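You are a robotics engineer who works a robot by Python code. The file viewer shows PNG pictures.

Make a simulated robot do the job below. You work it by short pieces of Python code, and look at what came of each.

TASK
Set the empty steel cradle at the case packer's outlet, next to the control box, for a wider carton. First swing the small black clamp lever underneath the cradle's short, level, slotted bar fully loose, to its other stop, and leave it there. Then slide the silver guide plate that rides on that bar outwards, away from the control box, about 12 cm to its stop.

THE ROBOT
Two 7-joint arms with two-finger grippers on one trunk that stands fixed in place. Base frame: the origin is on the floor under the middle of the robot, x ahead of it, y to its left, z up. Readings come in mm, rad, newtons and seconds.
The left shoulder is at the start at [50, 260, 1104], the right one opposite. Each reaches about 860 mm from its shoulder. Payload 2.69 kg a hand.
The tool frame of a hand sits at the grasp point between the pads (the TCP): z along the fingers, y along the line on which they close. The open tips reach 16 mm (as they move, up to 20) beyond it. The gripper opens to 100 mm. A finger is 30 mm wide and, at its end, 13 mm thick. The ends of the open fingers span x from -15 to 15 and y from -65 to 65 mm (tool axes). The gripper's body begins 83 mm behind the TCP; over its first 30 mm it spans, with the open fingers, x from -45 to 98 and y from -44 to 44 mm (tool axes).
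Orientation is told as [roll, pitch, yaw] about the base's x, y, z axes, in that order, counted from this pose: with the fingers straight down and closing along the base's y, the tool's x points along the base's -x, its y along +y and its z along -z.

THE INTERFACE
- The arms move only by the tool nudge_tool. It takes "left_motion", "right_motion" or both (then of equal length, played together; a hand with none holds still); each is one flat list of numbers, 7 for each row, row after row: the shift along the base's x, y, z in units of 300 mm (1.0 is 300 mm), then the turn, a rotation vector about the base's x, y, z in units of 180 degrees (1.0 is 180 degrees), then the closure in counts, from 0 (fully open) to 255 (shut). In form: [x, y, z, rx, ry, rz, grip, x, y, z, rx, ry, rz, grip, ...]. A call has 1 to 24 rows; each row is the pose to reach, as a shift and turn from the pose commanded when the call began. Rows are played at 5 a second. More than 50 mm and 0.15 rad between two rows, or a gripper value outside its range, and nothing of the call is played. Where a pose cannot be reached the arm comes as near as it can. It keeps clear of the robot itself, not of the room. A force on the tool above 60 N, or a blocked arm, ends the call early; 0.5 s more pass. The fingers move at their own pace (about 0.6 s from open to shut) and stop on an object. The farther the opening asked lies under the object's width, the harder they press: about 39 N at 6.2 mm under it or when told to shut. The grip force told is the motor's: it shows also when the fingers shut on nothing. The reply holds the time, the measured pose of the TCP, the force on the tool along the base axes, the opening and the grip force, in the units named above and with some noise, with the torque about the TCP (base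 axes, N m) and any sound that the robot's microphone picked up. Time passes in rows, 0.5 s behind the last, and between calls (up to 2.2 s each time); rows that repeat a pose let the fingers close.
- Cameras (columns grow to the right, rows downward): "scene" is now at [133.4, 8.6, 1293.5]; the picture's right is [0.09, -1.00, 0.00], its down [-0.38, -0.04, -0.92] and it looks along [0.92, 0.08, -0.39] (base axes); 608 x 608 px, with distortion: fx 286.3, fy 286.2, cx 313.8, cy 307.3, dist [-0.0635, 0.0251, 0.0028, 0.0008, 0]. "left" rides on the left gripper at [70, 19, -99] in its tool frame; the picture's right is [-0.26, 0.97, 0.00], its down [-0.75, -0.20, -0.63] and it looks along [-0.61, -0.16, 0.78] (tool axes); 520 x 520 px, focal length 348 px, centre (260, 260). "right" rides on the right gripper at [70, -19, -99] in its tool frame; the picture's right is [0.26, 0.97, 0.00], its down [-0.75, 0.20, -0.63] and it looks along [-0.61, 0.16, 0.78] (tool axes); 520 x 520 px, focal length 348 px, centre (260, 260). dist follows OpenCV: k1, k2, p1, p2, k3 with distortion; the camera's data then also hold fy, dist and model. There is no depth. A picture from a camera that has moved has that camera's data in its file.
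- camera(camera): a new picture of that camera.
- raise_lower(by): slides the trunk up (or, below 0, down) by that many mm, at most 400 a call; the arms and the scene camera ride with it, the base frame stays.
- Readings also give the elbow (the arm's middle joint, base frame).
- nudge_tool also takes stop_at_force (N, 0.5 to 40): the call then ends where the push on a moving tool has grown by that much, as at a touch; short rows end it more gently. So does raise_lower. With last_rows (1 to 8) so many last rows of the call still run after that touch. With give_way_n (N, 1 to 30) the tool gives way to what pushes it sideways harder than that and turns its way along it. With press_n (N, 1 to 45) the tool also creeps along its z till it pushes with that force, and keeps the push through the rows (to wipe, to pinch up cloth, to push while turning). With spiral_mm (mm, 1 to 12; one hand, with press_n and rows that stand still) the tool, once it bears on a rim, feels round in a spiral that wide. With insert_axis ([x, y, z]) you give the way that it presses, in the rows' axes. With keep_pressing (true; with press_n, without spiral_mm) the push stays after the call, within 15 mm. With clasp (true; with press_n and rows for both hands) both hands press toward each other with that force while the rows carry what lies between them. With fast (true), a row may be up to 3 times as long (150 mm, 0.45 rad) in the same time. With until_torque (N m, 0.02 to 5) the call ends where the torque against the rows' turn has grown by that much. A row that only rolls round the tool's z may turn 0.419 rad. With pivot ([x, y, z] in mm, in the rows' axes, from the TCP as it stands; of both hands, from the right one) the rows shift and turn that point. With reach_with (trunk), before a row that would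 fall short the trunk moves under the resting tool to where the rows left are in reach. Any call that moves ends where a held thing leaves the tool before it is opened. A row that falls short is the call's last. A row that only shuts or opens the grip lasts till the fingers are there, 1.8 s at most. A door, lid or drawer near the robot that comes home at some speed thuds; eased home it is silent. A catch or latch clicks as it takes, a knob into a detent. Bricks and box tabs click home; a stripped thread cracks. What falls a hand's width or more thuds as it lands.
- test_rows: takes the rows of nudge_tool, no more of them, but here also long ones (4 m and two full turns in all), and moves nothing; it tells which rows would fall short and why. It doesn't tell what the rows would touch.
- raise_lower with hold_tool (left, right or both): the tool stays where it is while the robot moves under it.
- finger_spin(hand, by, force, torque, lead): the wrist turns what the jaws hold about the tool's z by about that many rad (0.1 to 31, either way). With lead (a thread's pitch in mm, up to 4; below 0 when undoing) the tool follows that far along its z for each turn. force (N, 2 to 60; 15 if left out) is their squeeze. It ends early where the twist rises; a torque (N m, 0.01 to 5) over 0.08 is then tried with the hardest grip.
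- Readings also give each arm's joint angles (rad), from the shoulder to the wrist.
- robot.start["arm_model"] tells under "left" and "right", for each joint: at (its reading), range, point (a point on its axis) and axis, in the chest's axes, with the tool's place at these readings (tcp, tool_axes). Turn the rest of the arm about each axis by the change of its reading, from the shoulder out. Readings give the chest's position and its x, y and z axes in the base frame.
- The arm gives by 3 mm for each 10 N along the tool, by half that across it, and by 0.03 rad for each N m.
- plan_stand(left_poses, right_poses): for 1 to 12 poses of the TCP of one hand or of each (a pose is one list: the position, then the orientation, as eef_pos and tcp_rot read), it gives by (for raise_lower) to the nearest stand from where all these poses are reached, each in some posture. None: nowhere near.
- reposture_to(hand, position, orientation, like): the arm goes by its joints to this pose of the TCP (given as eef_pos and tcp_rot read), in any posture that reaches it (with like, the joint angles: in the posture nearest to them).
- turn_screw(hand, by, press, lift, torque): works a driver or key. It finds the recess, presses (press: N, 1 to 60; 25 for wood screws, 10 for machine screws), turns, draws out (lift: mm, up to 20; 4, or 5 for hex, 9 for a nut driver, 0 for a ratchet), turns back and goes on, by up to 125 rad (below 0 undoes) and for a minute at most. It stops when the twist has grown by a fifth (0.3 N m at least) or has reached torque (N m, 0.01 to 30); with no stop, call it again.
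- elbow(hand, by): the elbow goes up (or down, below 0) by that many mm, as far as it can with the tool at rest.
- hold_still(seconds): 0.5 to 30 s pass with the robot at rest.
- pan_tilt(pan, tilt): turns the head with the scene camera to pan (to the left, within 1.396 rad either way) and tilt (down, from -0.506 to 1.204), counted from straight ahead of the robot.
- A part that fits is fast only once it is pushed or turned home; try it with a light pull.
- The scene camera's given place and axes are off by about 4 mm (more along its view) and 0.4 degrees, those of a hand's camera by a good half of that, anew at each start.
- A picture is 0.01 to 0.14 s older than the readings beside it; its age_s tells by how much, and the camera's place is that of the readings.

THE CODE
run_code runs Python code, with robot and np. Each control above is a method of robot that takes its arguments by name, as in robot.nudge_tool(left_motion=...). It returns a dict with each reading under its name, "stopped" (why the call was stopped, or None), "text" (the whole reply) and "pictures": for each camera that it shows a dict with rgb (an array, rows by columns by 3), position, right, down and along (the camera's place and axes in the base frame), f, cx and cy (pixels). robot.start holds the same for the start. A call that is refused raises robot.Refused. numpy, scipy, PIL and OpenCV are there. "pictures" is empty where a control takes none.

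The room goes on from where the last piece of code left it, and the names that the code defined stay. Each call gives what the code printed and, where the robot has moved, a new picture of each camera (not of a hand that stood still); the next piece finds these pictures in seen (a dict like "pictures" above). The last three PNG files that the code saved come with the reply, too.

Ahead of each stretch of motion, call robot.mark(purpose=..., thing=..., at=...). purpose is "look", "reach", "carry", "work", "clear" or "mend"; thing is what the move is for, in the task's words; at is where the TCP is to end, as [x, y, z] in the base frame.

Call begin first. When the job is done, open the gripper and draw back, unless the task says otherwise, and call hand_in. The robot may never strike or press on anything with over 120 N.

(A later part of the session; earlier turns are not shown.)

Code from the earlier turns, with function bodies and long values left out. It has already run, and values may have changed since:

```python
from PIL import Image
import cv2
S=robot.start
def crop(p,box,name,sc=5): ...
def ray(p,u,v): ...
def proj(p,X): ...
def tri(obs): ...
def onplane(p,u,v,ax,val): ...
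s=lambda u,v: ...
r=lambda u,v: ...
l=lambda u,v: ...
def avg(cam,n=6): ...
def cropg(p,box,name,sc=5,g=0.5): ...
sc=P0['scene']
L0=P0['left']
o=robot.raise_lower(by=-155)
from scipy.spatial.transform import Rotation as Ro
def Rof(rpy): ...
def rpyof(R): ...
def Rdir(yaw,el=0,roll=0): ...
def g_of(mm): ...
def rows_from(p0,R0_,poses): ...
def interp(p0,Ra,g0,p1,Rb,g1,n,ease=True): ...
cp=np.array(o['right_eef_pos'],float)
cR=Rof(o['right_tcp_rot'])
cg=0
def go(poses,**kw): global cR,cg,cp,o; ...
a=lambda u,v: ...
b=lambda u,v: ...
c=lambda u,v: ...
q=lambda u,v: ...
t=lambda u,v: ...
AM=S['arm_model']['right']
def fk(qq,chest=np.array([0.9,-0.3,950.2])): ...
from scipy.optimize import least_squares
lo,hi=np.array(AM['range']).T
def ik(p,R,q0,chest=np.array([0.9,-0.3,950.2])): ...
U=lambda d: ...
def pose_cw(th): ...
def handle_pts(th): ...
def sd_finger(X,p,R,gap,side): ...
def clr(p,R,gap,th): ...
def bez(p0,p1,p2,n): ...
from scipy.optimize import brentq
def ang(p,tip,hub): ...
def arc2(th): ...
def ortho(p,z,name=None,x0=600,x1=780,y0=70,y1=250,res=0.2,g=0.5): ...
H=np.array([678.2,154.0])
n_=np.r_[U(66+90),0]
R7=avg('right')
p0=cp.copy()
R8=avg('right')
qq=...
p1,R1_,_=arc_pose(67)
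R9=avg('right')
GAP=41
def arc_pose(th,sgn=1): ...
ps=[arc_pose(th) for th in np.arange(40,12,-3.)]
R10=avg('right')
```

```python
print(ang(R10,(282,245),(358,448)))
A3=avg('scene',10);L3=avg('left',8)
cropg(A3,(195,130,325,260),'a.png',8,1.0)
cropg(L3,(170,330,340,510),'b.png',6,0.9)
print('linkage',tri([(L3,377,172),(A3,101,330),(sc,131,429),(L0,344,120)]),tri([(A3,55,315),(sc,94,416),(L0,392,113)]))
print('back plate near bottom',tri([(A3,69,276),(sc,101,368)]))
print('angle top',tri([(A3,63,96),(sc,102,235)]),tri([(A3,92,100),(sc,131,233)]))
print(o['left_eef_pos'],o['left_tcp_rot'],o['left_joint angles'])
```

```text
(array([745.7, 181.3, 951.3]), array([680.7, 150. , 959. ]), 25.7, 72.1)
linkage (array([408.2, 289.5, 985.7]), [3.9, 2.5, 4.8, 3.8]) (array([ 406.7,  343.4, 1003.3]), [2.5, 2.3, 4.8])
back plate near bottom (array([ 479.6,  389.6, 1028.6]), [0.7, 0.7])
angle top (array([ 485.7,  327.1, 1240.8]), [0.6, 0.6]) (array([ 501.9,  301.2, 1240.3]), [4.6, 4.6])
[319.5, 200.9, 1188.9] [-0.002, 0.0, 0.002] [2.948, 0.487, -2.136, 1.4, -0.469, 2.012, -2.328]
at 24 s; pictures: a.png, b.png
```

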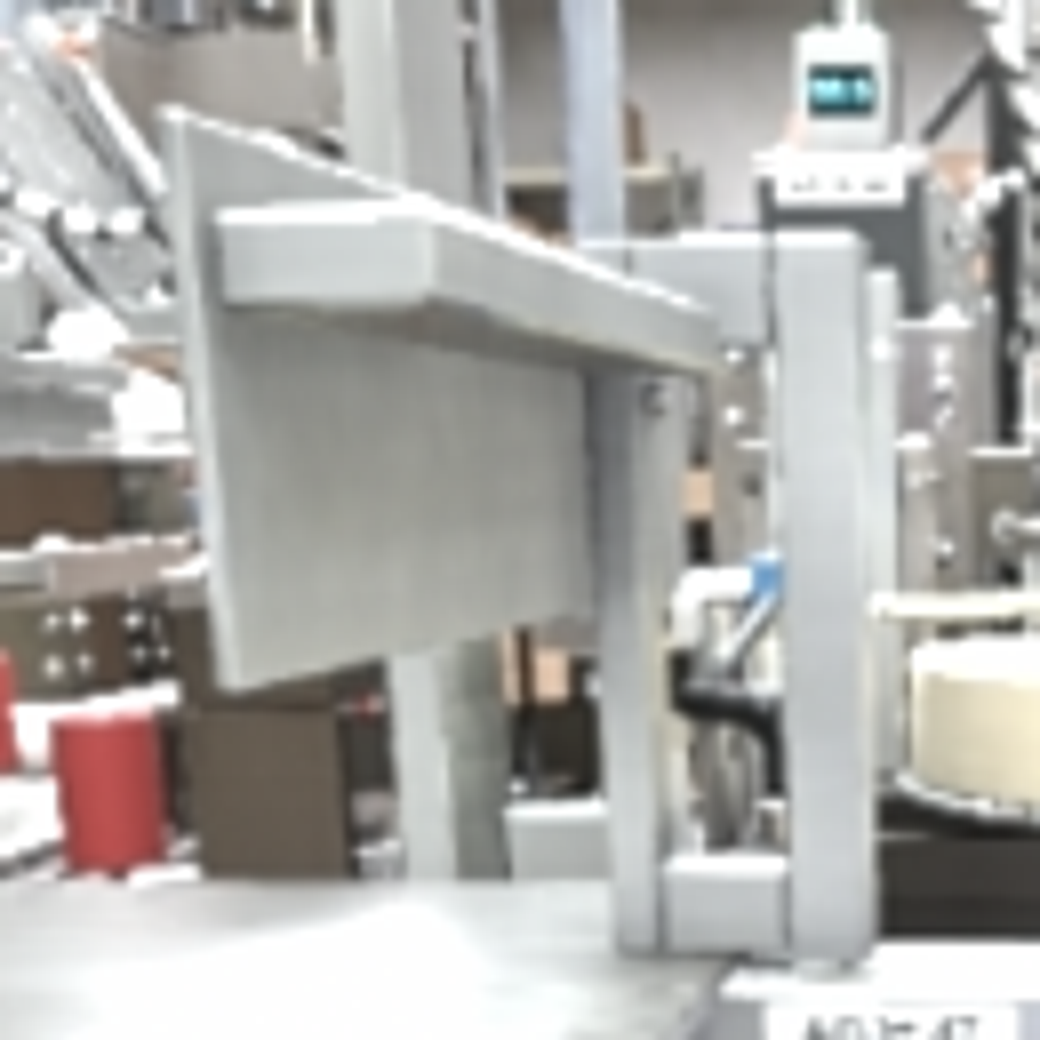

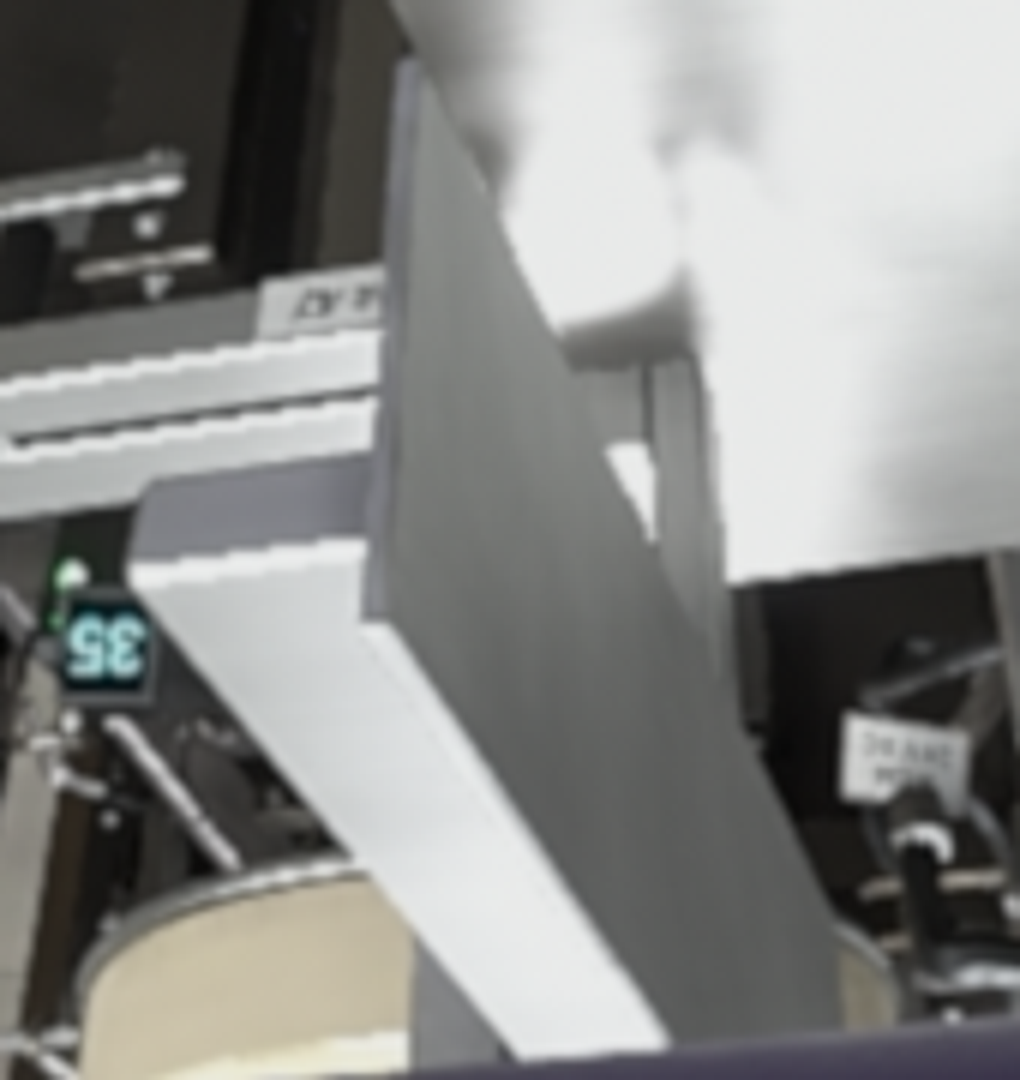

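```python
sa=lambda u,v:(A3,195+u/8-.5,130+v/8-.5)
lb=lambda u,v:(L3,170+u/6-.5,330+v/6-.5)
print('rib top outer',tri([sa(432,215),lb(130,568)]))
print('rib bot outer',tri([sa(438,298),lb(147,484)]))
print('plate top inner',tri([sa(162,115),lb(387,620)]))
print('plate bot inner',tri([sa(220,690),lb(422,57)]))
def fkL(qq,chest=np.array([0.5,0,949.5])):
    global AM
    AM=S['arm_model']['left']
    try: return fk(qq,chest)
    finally: AM=S['arm_model']['right']
def ikL(p,R,q0,elb=None):
    q0=np.clip(q0,lo+.051,hi-.051)
    def f(qq):
        P,Q,pts=fkL(qq);r_=np.r_[P-p,200*Ro.from_matrix(Q@R.T).as_rotvec(),1.0*(qq-q0)]
        return r_ if elb is None else np.r_[r_,0.05*(pts[3][2]-elb)]
    x=least_squares(f,q0,bounds=(lo+.05,hi-.05));return x.x,np.linalg.norm(x.fun[:6])
qL=np.array(o['left_joint angles'])
for el in (-45,-55):
  for ez in (1230,1180):
    qq=qL
    for P in ([420,125,1240],[520,125,1163],[520,65,1163],[520,0,1163],[450,0,1240]):
        qq,e=ikL(np.array(P,float),Rdir(0,el),qq,ez);print(el,P,qq.round(2),round(e,1),fkL(qq)[2][3].round())
```

```text
rib top outer (array([ 470.2,  111.1, 1172.3]), [0.1, 0.1])
rib bot outer (array([ 470.9,  111.3, 1161.8]), [0.1, 0.1])
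plate top inner (array([ 464. ,  145.3, 1184.8]), [0.2, 0.2])
plate bot inner (array([ 464.2,  145.7, 1110. ]), [0.2, 0.2])
-45 [420, 125, 1240] [ 2.78  0.45 -1.73  1.47 -1.2   1.63 -2.13] 0.0 [ 163.  385. 1234.]
-45 [520, 125, 1163] [ 2.71  0.4  -2.02  1.5  -1.21  1.31 -2.16] 0.0 [ 188.  373. 1228.]
-45 [520, 65, 1163] [ 2.65  0.27 -1.92  1.41 -1.24  1.36 -2.09] 0.0 [ 210.  329. 1231.]
-45 [520, 0, 1163] [ 2.6   0.1  -1.88  1.26 -1.24  1.39 -2.05] 0.0 [ 225.  272. 1230.]
-45 [450, 0, 1240] [ 2.6   0.09 -1.55  1.15 -1.37  1.71 -2.06] 0.0 [ 221.  269. 1233.]
-45 [420, 125, 1240] [ 2.43  0.42 -1.22  1.47 -1.54  1.95 -2.07] 0.0 [ 248.  377. 1188.]
-45 [520, 125, 1163] [ 2.42  0.47 -1.6   1.5  -1.51  1.58 -2.1 ] 0.0 [ 251.  390. 1178.]
-45 [520, 65, 1163] [ 2.37  0.31 -1.52  1.41 -1.56  1.63 -2.04] 0.0 [ 273.  341. 1181.]
-45 [520, 0, 1163] [ 2.34  0.12 -1.47  1.26 -1.62  1.66 -2.01] 0.0 [ 286.  281. 1180.]
-45 [450, 0, 1240] [ 2.36  0.04 -1.15  1.15 -1.75  1.96 -2.06] 0.0 [ 277.  254. 1191.]
-55 [420, 125, 1240] [ 2.72  0.39 -1.71  1.31 -1.1   1.77 -2.21] 0.0 [ 180.  366. 1235.]
-55 [520, 125, 1163] [ 2.67  0.34 -2.01  1.33 -1.06  1.45 -2.29] 0.0 [ 202.  353. 1228.]
-55 [520, 65, 1163] [ 2.63  0.2  -1.96  1.23 -1.06  1.47 -2.23] 0.0 [ 218.  308. 1230.]
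-55 [520, 0, 1163] [ 2.61  0.02 -1.95  1.06 -1.02  1.48 -2.2 ] 0.0 [ 225.  248. 1230.]
-55 [450, 0, 1240] [ 2.61  0.01 -1.61  0.94 -1.2   1.79 -2.18] 0.0 [ 219.  244. 1234.]
-55 [420, 125, 1240] [ 2.51  0.38 -1.37  1.31 -1.34  1.96 -2.13] 0.1 [ 232.  364. 1206.]
-55 [520, 125, 1163] [ 2.4   0.4  -1.57  1.33 -1.39  1.7  -2.2 ] 0.0 [ 261.  370. 1179.]
-55 [520, 65, 1163] [ 2.36  0.24 -1.51  1.23 -1.44  1.73 -2.14] 0.0 [ 279.  320. 1181.]
-55 [520, 0, 1163] [ 2.34  0.06 -1.47  1.06 -1.49  1.75 -2.12] 0.0 [ 287.  259. 1180.]
-55 [450, 0, 1240] [ 2.45 -0.01 -1.28  0.94 -1.52  1.96 -2.14] 0.1 [ 257.  238. 1207.]
at 24 s; pictures: none, as the robot has not moved
```

```python
RL=Rdir(0,-50);pG=np.array([530,128.2,1166.]);pPre=np.array([490,128.2,1228.])
qP,e=ikL(pPre,RL,qL,1225);print(qP.round(2),e)
ok=True
for t_ in np.linspace(0,1,9):
    P,Q,pts=fkL(qL+(qP-qL)*t_);tips=np.array([P+Q@[x,y,18] for x in (-15,15) for y in (-65,65)])
    print(P.round(),tips[:,0].max().round(),tips[:,2].min().round(),pts[3].round())
    if tips[:,0].max()>450 and tips[:,2].min()<1192: ok=False
print(ok)
if ok:
    robot.mark(purpose="reach",thing="silver guide plate",at=list(pG))
    o=robot.reposture_to(hand='left',position=list(pPre),orientation=list(rpyof(RL)),like=[float(x) for x in qP])
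    print(o['text'])
```

```text
[ 2.67  0.36 -1.81  1.26 -1.19  1.6  -2.28] 0.004896357233768236
[ 319.  201. 1189.] 334.0 1171.0 [ 119.  400. 1241.]
[ 342.  193. 1190.] 359.0 1170.0 [ 129.  394. 1241.]
[ 365.  185. 1192.] 384.0 1170.0 [ 138.  389. 1241.]
[ 387.  177. 1195.] 408.0 1172.0 [ 148.  384. 1240.]
[ 409.  168. 1199.] 431.0 1176.0 [ 158.  379. 1239.]
[ 431.  158. 1205.] 453.0 1181.0 [ 168.  374. 1237.]
[ 451.  149. 1211.] 475.0 1187.0 [ 178.  368. 1234.]
[ 471.  139. 1219.] 494.0 1195.0 [ 188.  363. 1232.]
[ 490.  128. 1228.] 513.0 1205.0 [ 198.  358. 1229.]
False
at 24 s; pictures: none, as the robot has not moved
```

```python
robot.mark(purpose="reach",thing="silver guide plate",at=list(pG))
o=robot.reposture_to(hand='left',position=list(pPre),orientation=list(rpyof(RL)),like=[float(x) for x in qP])
print(o['text'])
L4=avg('left',3)
im=L4['rgb'].astype(np.uint8).copy()
for u,v in proj(L4,[[470,111,1172.3],[464,145.3,1184.8],[530,111,1172.3],[530,145.3,1184.8],[600,111,1172.3],[600,145.3,1184.8]]): cv2.circle(im,(int(round(u)),int(round(v))),2,(255,0,0),-1)
Image.fromarray(im).resize((1040,1040)).save('a.png')
```

```text
t: 25.9
left_eef_pos: [490.3, 127.1, 1228.7]
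left_tcp_rot: [0.006, -0.694, -0.003]
left_wrist_force: [0.5, -0.5, -1.0]
left_moment: [0.01, 0.02, 0.0]
left_finger_gap: 100.1
left_grip_force: 0.0
left_joint angles: [2.641, 0.356, -1.765, 1.241, -1.222, 1.634, -2.283]
left_elbow: [203.2, 357.1, 1224.8]
right_eef_pos: [747.1, 172.6, 943.2]
right_tcp_rot: [2.691, -1.04, -1.849]
right_wrist_force: [0.4, 1.1, -0.1]
right_moment: [0.01, -0.03, -0.02]
right_finger_gap: 40.7
right_grip_force: 0.0
right_joint angles: [1.351, -0.396, -1.129, 0.202, -2.44, -0.602, -2.536]
right_elbow: [341.4, -115.9, 893.1]
trunk travel left (down, up): [-7.0, 316.0]
chest position: [-0.0, 0.0, 949.0]
chest axes: [[1.0, 0.0, 0.0], [0.0, 1.0, 0.0001], [0.0, -0.0001, 1.0]]
head pan, tilt: [0.093, 0.394]
at 26 s; pictures: scene, left, a.png
```

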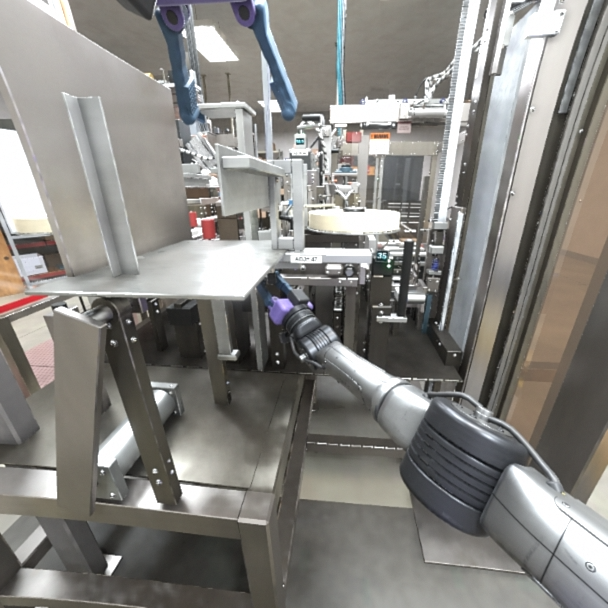

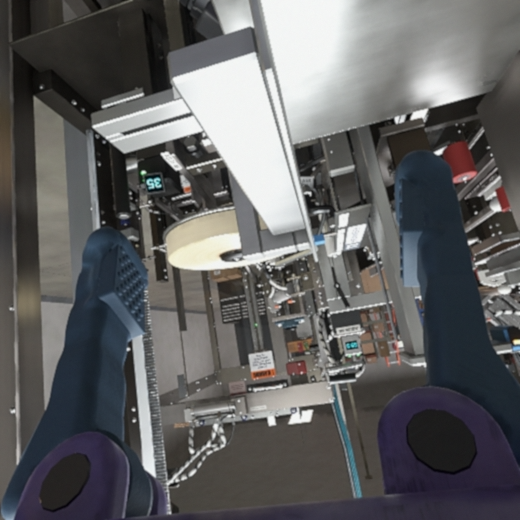

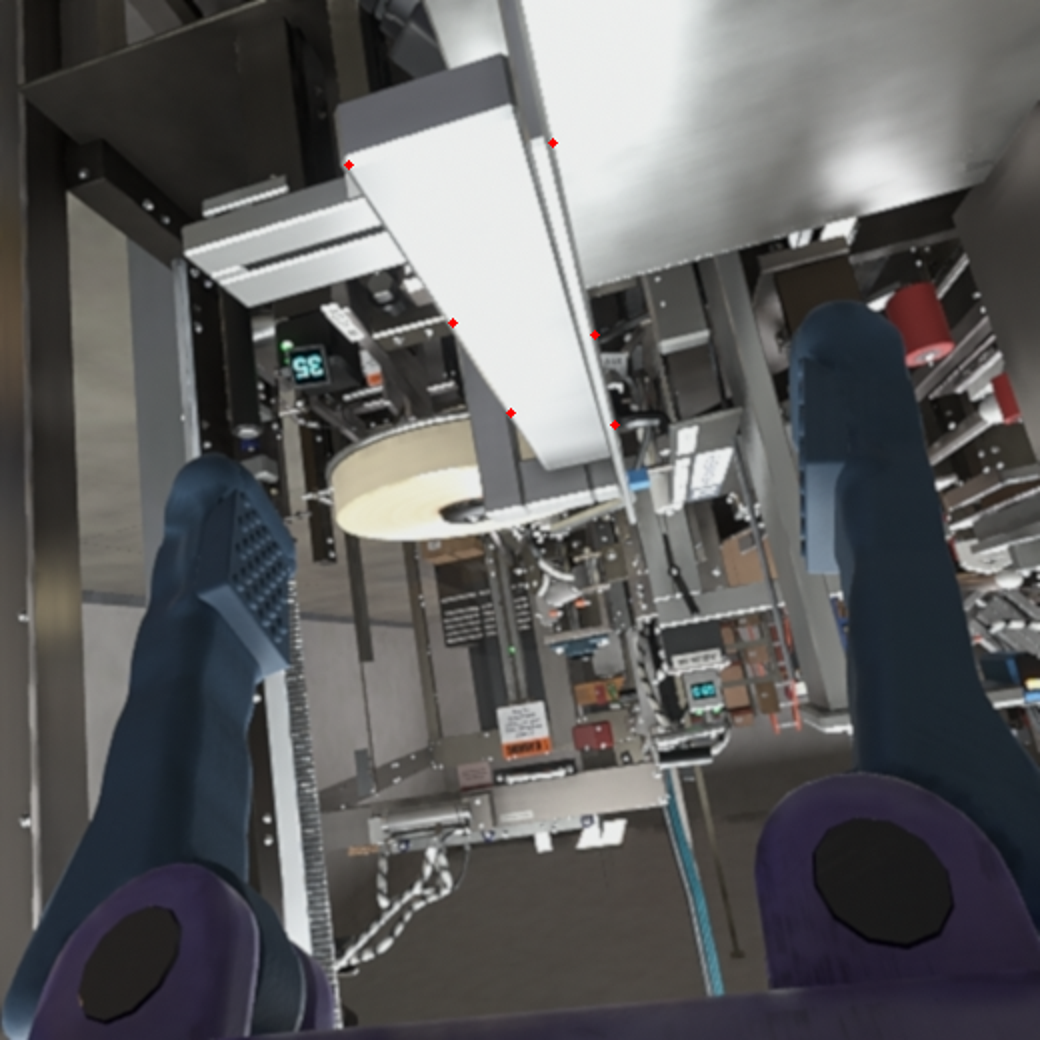

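```python
lp=pPre.copy();lR=RL;lg=0
def show(o): print('\n'.join(x for x in o['text'].split('\n') if not x.startswith(('chest axes','head','trunk'))))
ps=interp(lp,lR,0,pG+[0,-0.3,0],RL,g_of(52),5)+[(pG+[0,-0.3,0],RL,g_of(38)),(pG+[0,-0.3,0],RL,g_of(22))]
o=robot.nudge_tool(left_motion=rows_from(lp,lR,ps));show(o)
lp=ps[-1][0].copy();lg=g_of(22)
```

```text
t: 28.1
left_eef_pos: [529.0, 129.1, 1165.5]
left_tcp_rot: [-0.003, -0.698, 0.003]
left_wrist_force: [1.0, -0.9, 0.2]
left_mean force: [-0.04, -0.63, -0.24]
left_moment: [-0.04, 0.02, -0.05]
left_finger_gap: 34.9
left_grip_force: 39.3
left_joint angles: [2.541, 0.412, -1.801, 1.381, -1.306, 1.503, -2.208]
left_elbow: [228.2, 372.3, 1202.5]
right_eef_pos: [747.1, 172.7, 943.2]
right_tcp_rot: [2.691, -1.04, -1.848]
right_wrist_force: [0.5, 0.6, -0.3]
right_mean force: [0.12, 0.5, -0.05]
right_moment: [0.02, 0.01, -0.01]
right_finger_gap: 40.7
right_grip_force: 0.1
right_joint angles: [1.351, -0.396, -1.129, 0.202, -2.44, -0.602, -2.536]
right_elbow: [341.4, -115.9, 893.1]
left joints allow a turn about the tool's z of: [0.698, -5.411]
chest position: [-0.0, 0.1, 949.0]
at 28 s; pictures: scene, left
```

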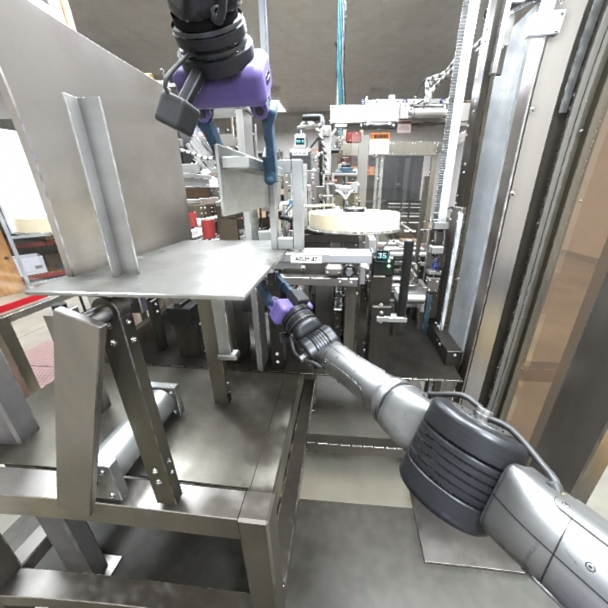

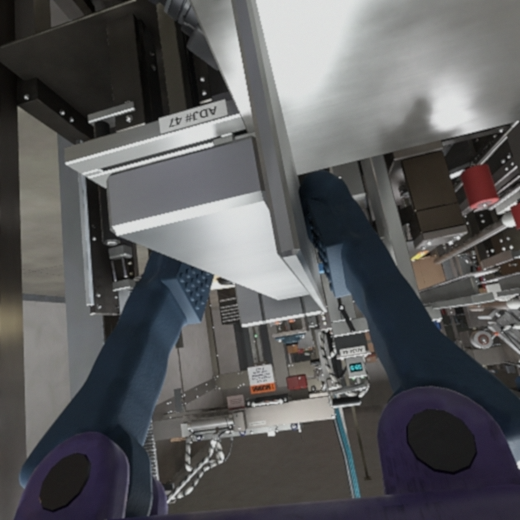

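```python
H=np.array([679.0,149.5])
def arc_pose(th,sgn=1):
    R=Rdir(np.interp(th,[-60,20],[38,44]),np.interp(th,[-60,0,20],[35,28,27]),15)
    z=np.interp(th,[-60,-10,20],[950,946.5,944])
    rho=np.interp(th,[-30,20],[60,62])
    off=(R@np.array([-8,sgn*(GAP/2+6),3]))[:2]
    def P(al): return np.r_[H+rho*U(th+sgn*al)-off,z]
    X,rr=handle_pts(th)
    al=brentq(lambda al:(sd_finger(X,P(al),R,GAP,sgn)-5).min(),3,70)
    return P(al),R,g_of(GAP)
def go2(ps,dy,**kw):
    global cp,cR,cg,o,lp
    n=len(ps);pl=[(lp+[0,dy*min(1,(i+1)/4),0],RL,lg) for i in range(n)]
    o=robot.nudge_tool(right_motion=rows_from(cp,cR,ps),left_motion=rows_from(lp,RL,pl),**kw)
    if o['stopped']:
        cp=np.array(o['right_eef_pos'],float);cR=Rof(o['right_tcp_rot']);lp=np.array(o['left_eef_pos'],float)
    else: cp,cR,lp=ps[-1][0],ps[-1][1],pl[-1][0]
    show(o)
ps=[arc_pose(th) for th in np.arange(16,-15,-2.5)]
print(cp,ps[0][0],ps[-1][0],robot.test_rows(right_motion=rows_from(cp,cR,ps))['text'])
robot.mark(purpose="work",thing="black clamp lever",at=list(ps[-1][0]))
go2(ps,3,stop_at_force=24)
R11=avg('right')
ortho(R11,955,'a.png')
```

```text
[748.49404488 172.08893451 943.425     ] [748.91485186 170.56160979 944.33333333] [757.0953598  148.62150925 946.78      ] every row is in reach
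t: 31.2
left_eef_pos: [528.8, 130.2, 1164.8]
left_tcp_rot: [-0.003, -0.698, 0.003]
left_wrist_force: [0.5, -3.0, 0.1]
left_moment: [0.03, 0.0, -0.02]
left_finger_gap: 34.9
left_grip_force: 39.4
left_joint angles: [2.541, 0.415, -1.801, 1.382, -1.306, 1.503, -2.21]
left_elbow: [229.8, 376.2, 1197.2]
right_eef_pos: [755.4, 150.3, 945.2]
right_tcp_rot: [2.737, -0.999, -1.938]
right_wrist_force: [-2.1, 4.2, -6.2]
right_moment: [-0.02, -0.24, -0.07]
right_finger_gap: 41.3
right_grip_force: 1.3
right_joint angles: [1.37, -0.387, -1.342, 0.162, -2.154, -0.681, -2.602]
right_elbow: [341.5, -116.7, 895.5]
left joints allow a turn about the tool's z of: [0.698, -5.411]
right joints allow a turn about the tool's z of: [5.585, -0.349]
chest position: [0.3, 0.1, 948.9]
at 31 s; pictures: scene, right, a.png
```

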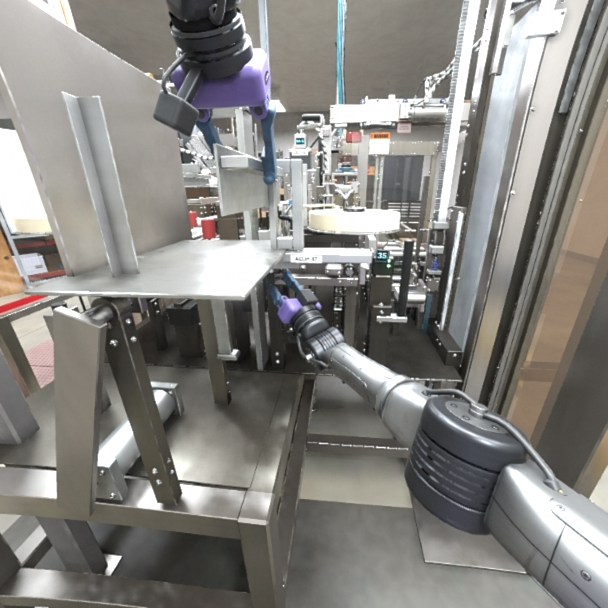

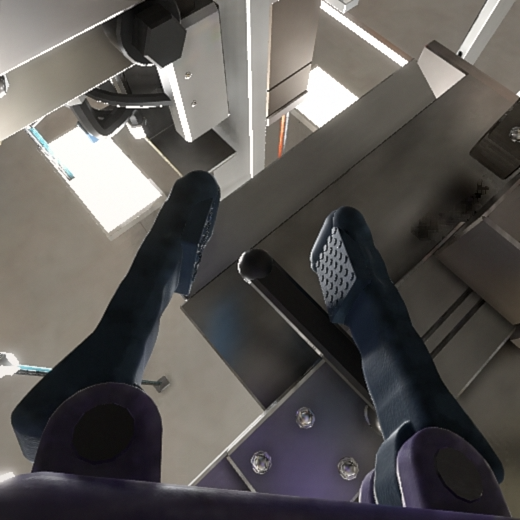

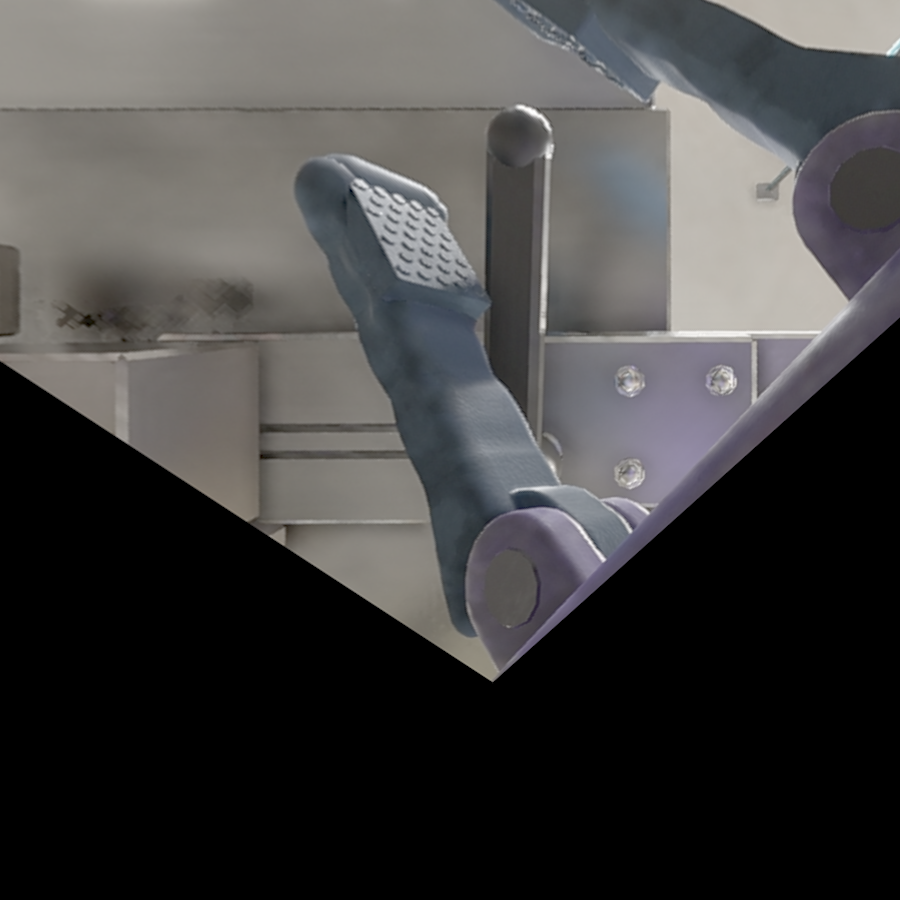

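```python
def tipang(p,uv,hub):
    T=onplane(p,*uv,2,951.3);d=T[:2]-hub;return T,round(float(np.degrees(np.arctan2(d[1],d[0]))),1),round(float(np.hypot(*d)),1)
print(tipang(R11,(254,266),np.array([680.5,150.5])))
H=np.array([679.0,150.0])
ps=[arc_pose(th) for th in np.arange(-16.5,-66,-2.5)]
print(cp,ps[0][0],ps[-1][0],robot.test_rows(right_motion=rows_from(cp,cR,ps))['text'])
robot.mark(purpose="work",thing="black clamp lever",at=list(ps[-1][0]))
go2(ps,1.5,stop_at_force=22)
R12=avg('right')
ortho(R12,955,'a.png',y0=40,y1=220)
```

```text
(array([751.2, 144.7, 951.3]), -4.7, 70.9)
[757.0953598  148.62150925 946.78      ] [757.42497694 147.12439368 946.955     ] [752.69142497 110.11467851 950.        ] every row is in reach
t: 33.8
left_eef_pos: [528.4, 122.5, 1166.8]
left_tcp_rot: [0.0, -0.697, -0.008]
left_wrist_force: [1.4, -5.1, -2.9]
left_moment: [0.23, 0.01, 0.02]
left_finger_gap: 34.9
left_grip_force: 38.7
left_joint angles: [2.538, 0.4, -1.794, 1.374, -1.304, 1.503, -2.211]
left_elbow: [231.1, 372.2, 1202.6]
right_eef_pos: [754.1, 141.1, 946.8]
right_tcp_rot: [2.779, -0.97, -2.011]
right_wrist_force: [0.6, 5.2, -3.8]
right_moment: [-0.04, -0.11, -0.15]
right_finger_gap: 41.3
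right_grip_force: 0.9
right_joint angles: [1.342, -0.326, -1.325, 0.288, -2.056, -0.682, -2.765]
right_elbow: [351.2, -134.6, 884.3]
left joints allow a turn about the tool's z of: [0.698, -5.411]
right joints allow a turn about the tool's z of: [5.76, -0.175]
chest position: [0.4, -0.6, 947.9]
stopped in row 10 (right hand): the force on the tool changed by as much as was asked; the commanded pose now lies on the row's line, as far along as the tool got
at 34 s; pictures: scene, right, left, a.png
```

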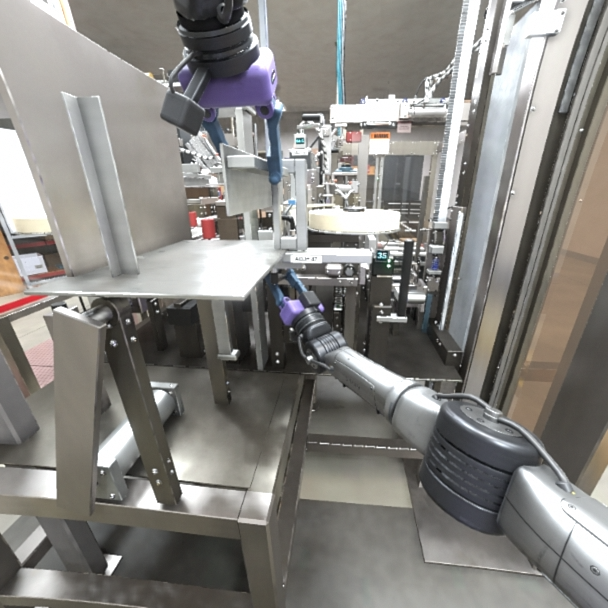

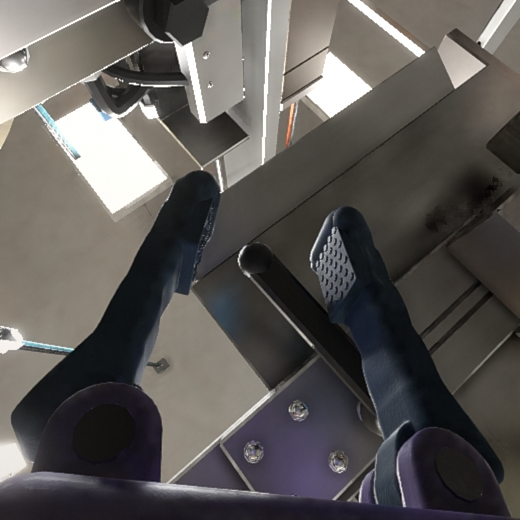

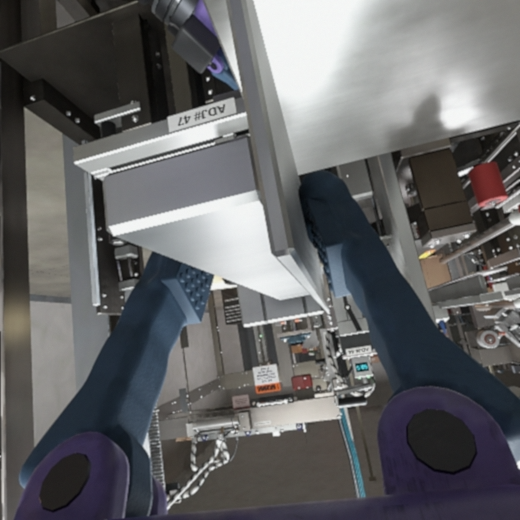

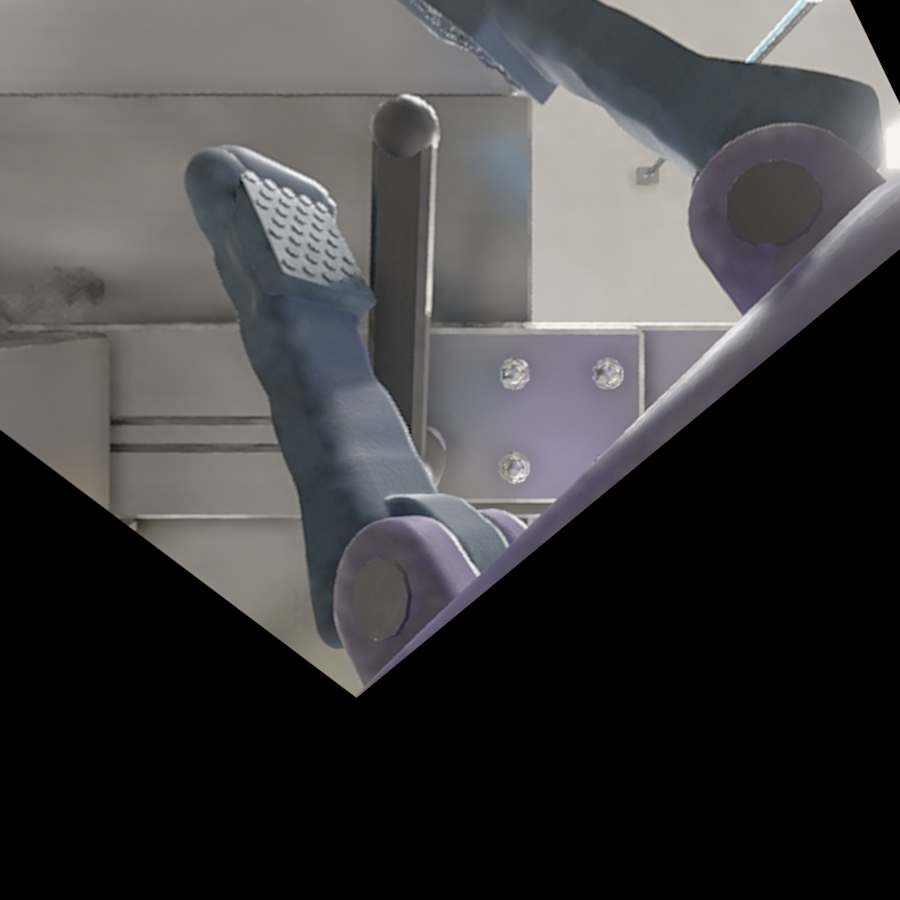

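```python
pe=np.array([580,-30,885.]);Re=Rdir(42,12,10)
p0=cp.copy();pm=p0+[-6,0,-34]
path=[p0+[0,1.5,-7],p0+[-2,2,-20],pm]+[(1-t_)**2*pm+2*t_*(1-t_)*(pm+[-14,-10,-30])+t_**2*pe for t_ in (0.2,0.38,0.54,0.68,0.8,0.9,0.965,1)]
Rs=[cR]*3+[x[1] for x in interp(cp,cR,0,pe,Re,0,8)]
ps=[(p,R,cg) for p,R in zip(path,Rs)]
H=np.array([680.,142.5])
for p,R,g in ps: print(p.round(),{k:(tuple(map(float,v)) if isinstance(v,tuple) else float(v)) for k,v in clr(p,R,GAP,-2.5).items()})
tr=robot.test_rows(right_motion=rows_from(cp,cR,ps))['text'];print(tr)
if tr.startswith('every'):
    robot.mark(purpose="clear",thing="black clamp lever",at=list(pe))
    go(ps);print(o['left_eef_pos'],o['left_wrist_force'])
    R13=avg('right');cropg({'rgb':np.rot90(R13['rgb'],2)},(0,0,520,520),'a.png',2,0.6)
```

```text
[754. 143. 940.] {'L': (0.6, 50.0), 'R': (16.4, 73.0), 'hub': 21.5, 'sup': 70.0}
[752. 143. 927.] {'L': (9.8, 58.0), 'R': (18.6, 73.0), 'hub': 31.1, 'sup': 72.5}
[748. 141. 913.] {'L': (18.8, 60.0), 'R': (26.2, 73.0), 'hub': 41.0, 'sup': 77.8}
[737. 131. 902.] {'L': (26.6, 53.0), 'R': (35.9, 73.0), 'hub': 44.4, 'sup': 87.8}
[717. 112. 895.] {'L': (36.0, 28.0), 'R': (53.3, 70.0), 'hub': 43.3, 'sup': 106.3}
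[692.  86. 890.] {'L': (52.7, 8.0), 'R': (77.9, 50.0), 'hub': 53.6, 'sup': 130.9}
[664.  58. 887.] {'L': (80.0, 8.0), 'R': (105.8, 26.0), 'hub': 78.4, 'sup': 157.9}
[636.  28. 885.] {'L': (113.7, 8.0), 'R': (134.8, 8.0), 'hub': 110.8, 'sup': 185.6}
[609.   1. 885.] {'L': (147.9, 8.0), 'R': (165.3, 8.0), 'hub': 144.6, 'sup': 214.5}
[591. -19. 885.] {'L': (172.8, 8.0), 'R': (188.4, 8.0), 'hub': 169.3, 'sup': 236.5}
[580. -30. 885.] {'L': (187.0, 8.0), 'R': (201.9, 8.0), 'hub': 183.4, 'sup': 249.2}
every row is in reach
t: 36.6
right_eef_pos: [578.6, -32.3, 887.9]
right_tcp_rot: [2.466, -1.296, -1.714]
right_wrist_force: [0.2, 0.5, -0.6]
right_moment: [0.01, 0.05, 0.01]
right_finger_gap: 40.7
right_grip_force: 0.1
right_joint angles: [0.52, 0.307, -0.562, 1.925, -2.618, 0.372, -2.883]
right_elbow: [222.3, -349.6, 680.1]
right joints allow a turn about the tool's z of: [1.396, -0.349]
chest position: [0.2, -0.5, 948.3]
[529.9, 124.6, 1166.3] [1.2, -0.4, -5.8]
at 37 s; pictures: scene, right, a.png
```

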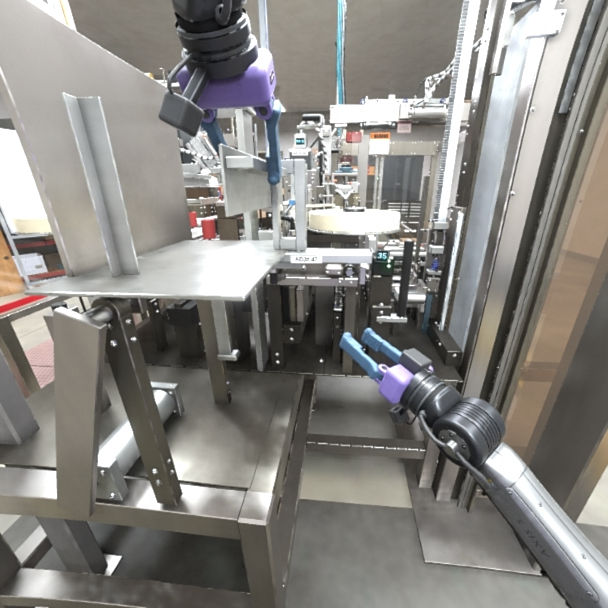

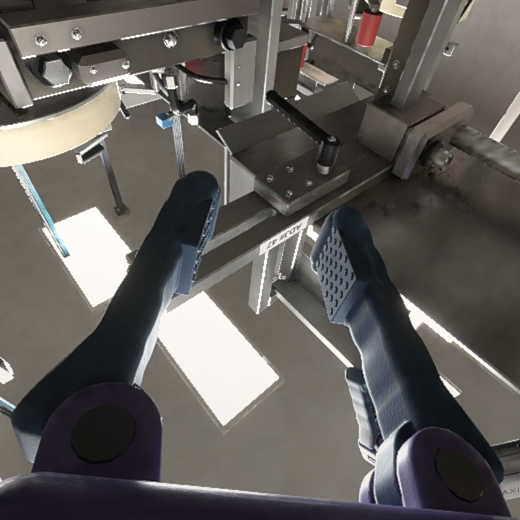

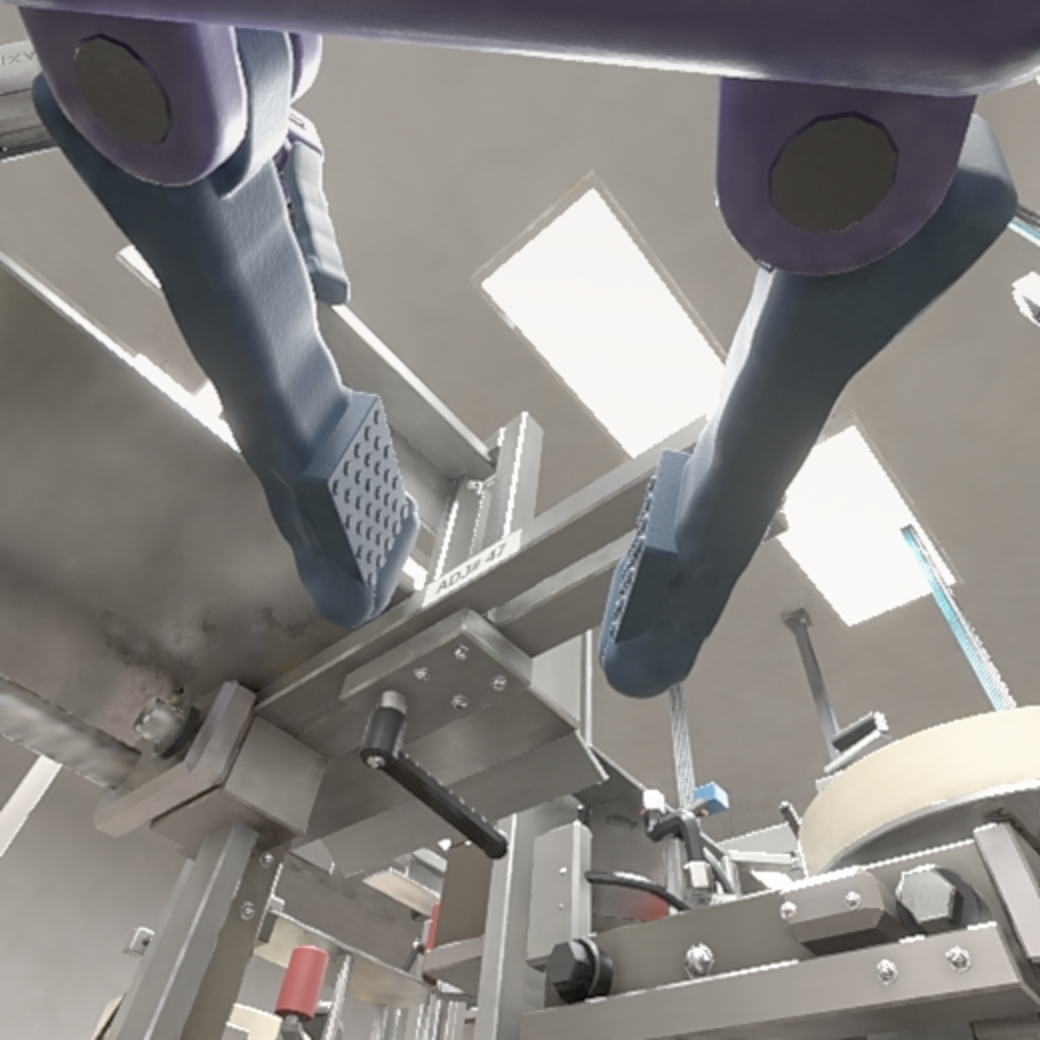

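```python
print(ang(R13,(271.5,96),(332,138.5)))
lp=np.array(o['left_eef_pos'],float)
ds=[4,10,20,32,44,56,68,80,90,97,102,105,108,110.5,113,115.5,118,120.5,123,126,129,132]
pl=[(lp+[0,-d,-1.5*min(1,d/20)],RL,lg) for d in ds]
tr=robot.test_rows(left_motion=rows_from(lp,RL,pl))['text'];print(tr)
if tr.startswith('every'):
    robot.mark(purpose="work",thing="silver guide plate",at=[530,14,1165])
    o=robot.nudge_tool(left_motion=rows_from(lp,RL,pl),stop_at_force=16);show(o)
    R14=avg('right');cropg({'rgb':np.rot90(R14['rgb'],2)},(0,0,520,520),'a.png',2,0.6)
```

```text
(array([747.4, 136.6, 951.3]), array([675. , 142.9, 959. ]), -5.0, 72.7)
every row is in reach
t: 42.9
left_eef_pos: [530.8, 13.8, 1165.8]
left_tcp_rot: [0.001, -0.702, -0.008]
left_wrist_force: [1.8, 6.0, 0.5]
left_moment: [0.03, -0.01, -0.06]
left_finger_gap: 34.9
left_grip_force: 38.6
left_joint angles: [2.512, 0.106, -1.772, 1.154, -1.279, 1.508, -2.133]
left_elbow: [248.5, 274.0, 1213.8]
right_eef_pos: [579.0, -30.5, 887.7]
right_tcp_rot: [2.468, -1.296, -1.714]
right_wrist_force: [-1.2, -0.2, -0.3]
right_moment: [0.04, -0.01, -0.02]
right_finger_gap: 40.7
right_grip_force: 0.1
right_joint angles: [0.522, 0.307, -0.562, 1.925, -2.618, 0.374, -2.883]
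right_elbow: [222.0, -349.2, 681.0]
left joints allow a turn about the tool's z of: [0.873, -5.411]
chest position: [0.8, 0.3, 948.5]
stopped in row 19 (left hand): the force on the tool changed by as much as was asked; the commanded pose now lies on the row's line, as far along as the tool got
at 43 s; pictures: scene, left, a.png
```

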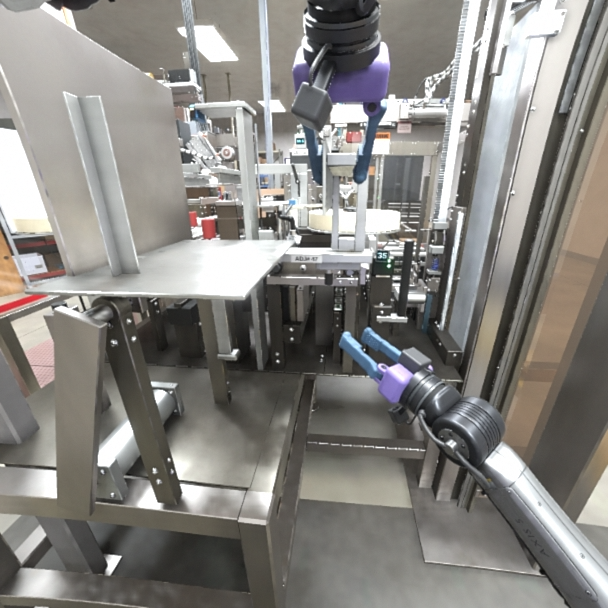

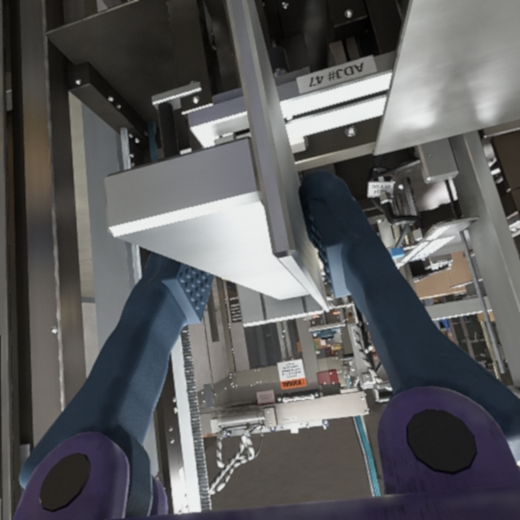

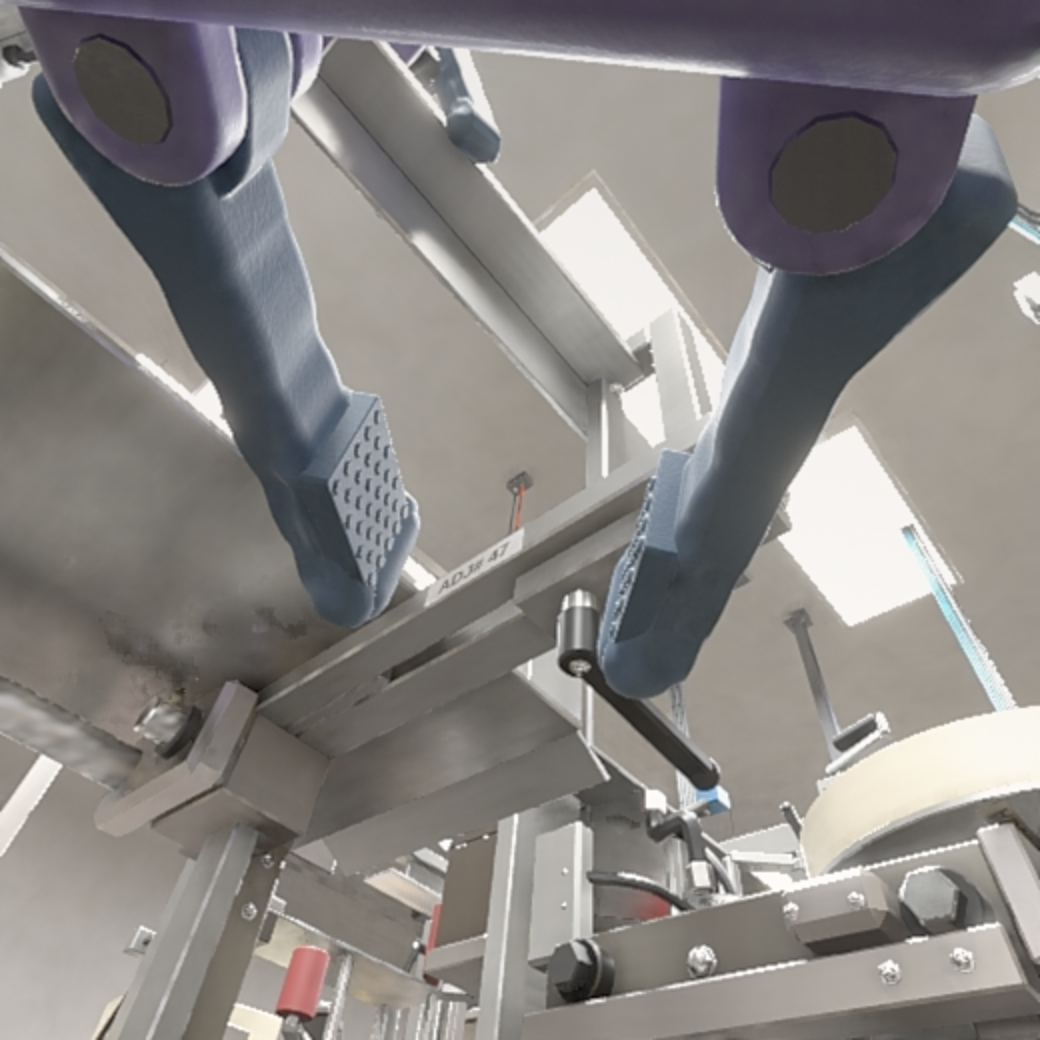

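```python
lp=np.array(o['left_eef_pos'],float)
pe=np.array([440,lp[1],1250.])
pl=[(lp,RL,g_of(60))]+interp(lp,RL,g_of(60),pe,RL,0,6)
tr=robot.test_rows(left_motion=rows_from(lp,RL,pl))['text'];print(tr)
if tr.startswith('every'):
    robot.mark(purpose="clear",thing="silver guide plate",at=list(pe))
    o=robot.nudge_tool(left_motion=rows_from(lp,RL,pl));show(o)
    R15=avg('right');A5=avg('scene');L5=avg('left')
    print(ang(R15,(166,132),(230.5,187)))
    cropg(A5,(270,130,400,300),'a.png',6,1.0)
    ortho(R15,955,'b.png',y0=-50,y1=130)
```

```text
every row is in reach
t: 46.0
left_eef_pos: [437.9, 11.8, 1249.1]
left_tcp_rot: [-0.015, -0.706, 0.0]
left_wrist_force: [-0.4, -0.1, -0.2]
left_moment: [0.0, 0.02, -0.01]
left_finger_gap: 99.9
left_grip_force: 0.0
left_joint angles: [2.681, 0.093, -1.655, 1.084, -1.185, 1.707, -2.138]
left_elbow: [199.3, 271.1, 1241.8]
right_eef_pos: [579.0, -30.9, 887.7]
right_tcp_rot: [2.468, -1.296, -1.714]
right_wrist_force: [0.1, -1.2, -0.3]
right_moment: [-0.01, -0.03, 0.0]
right_finger_gap: 40.7
right_grip_force: 0.1
right_joint angles: [0.522, 0.307, -0.562, 1.925, -2.618, 0.372, -2.883]
right_elbow: [222.0, -349.2, 681.0]
left joints allow a turn about the tool's z of: [0.873, -5.236]
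chest position: [0.8, -0.2, 948.5]
(array([750.6,  26.8, 951.3]), array([676.8,  33.2, 959. ]), -5.0, 74.1)
at 46 s; pictures: scene, left, a.png, b.png
```

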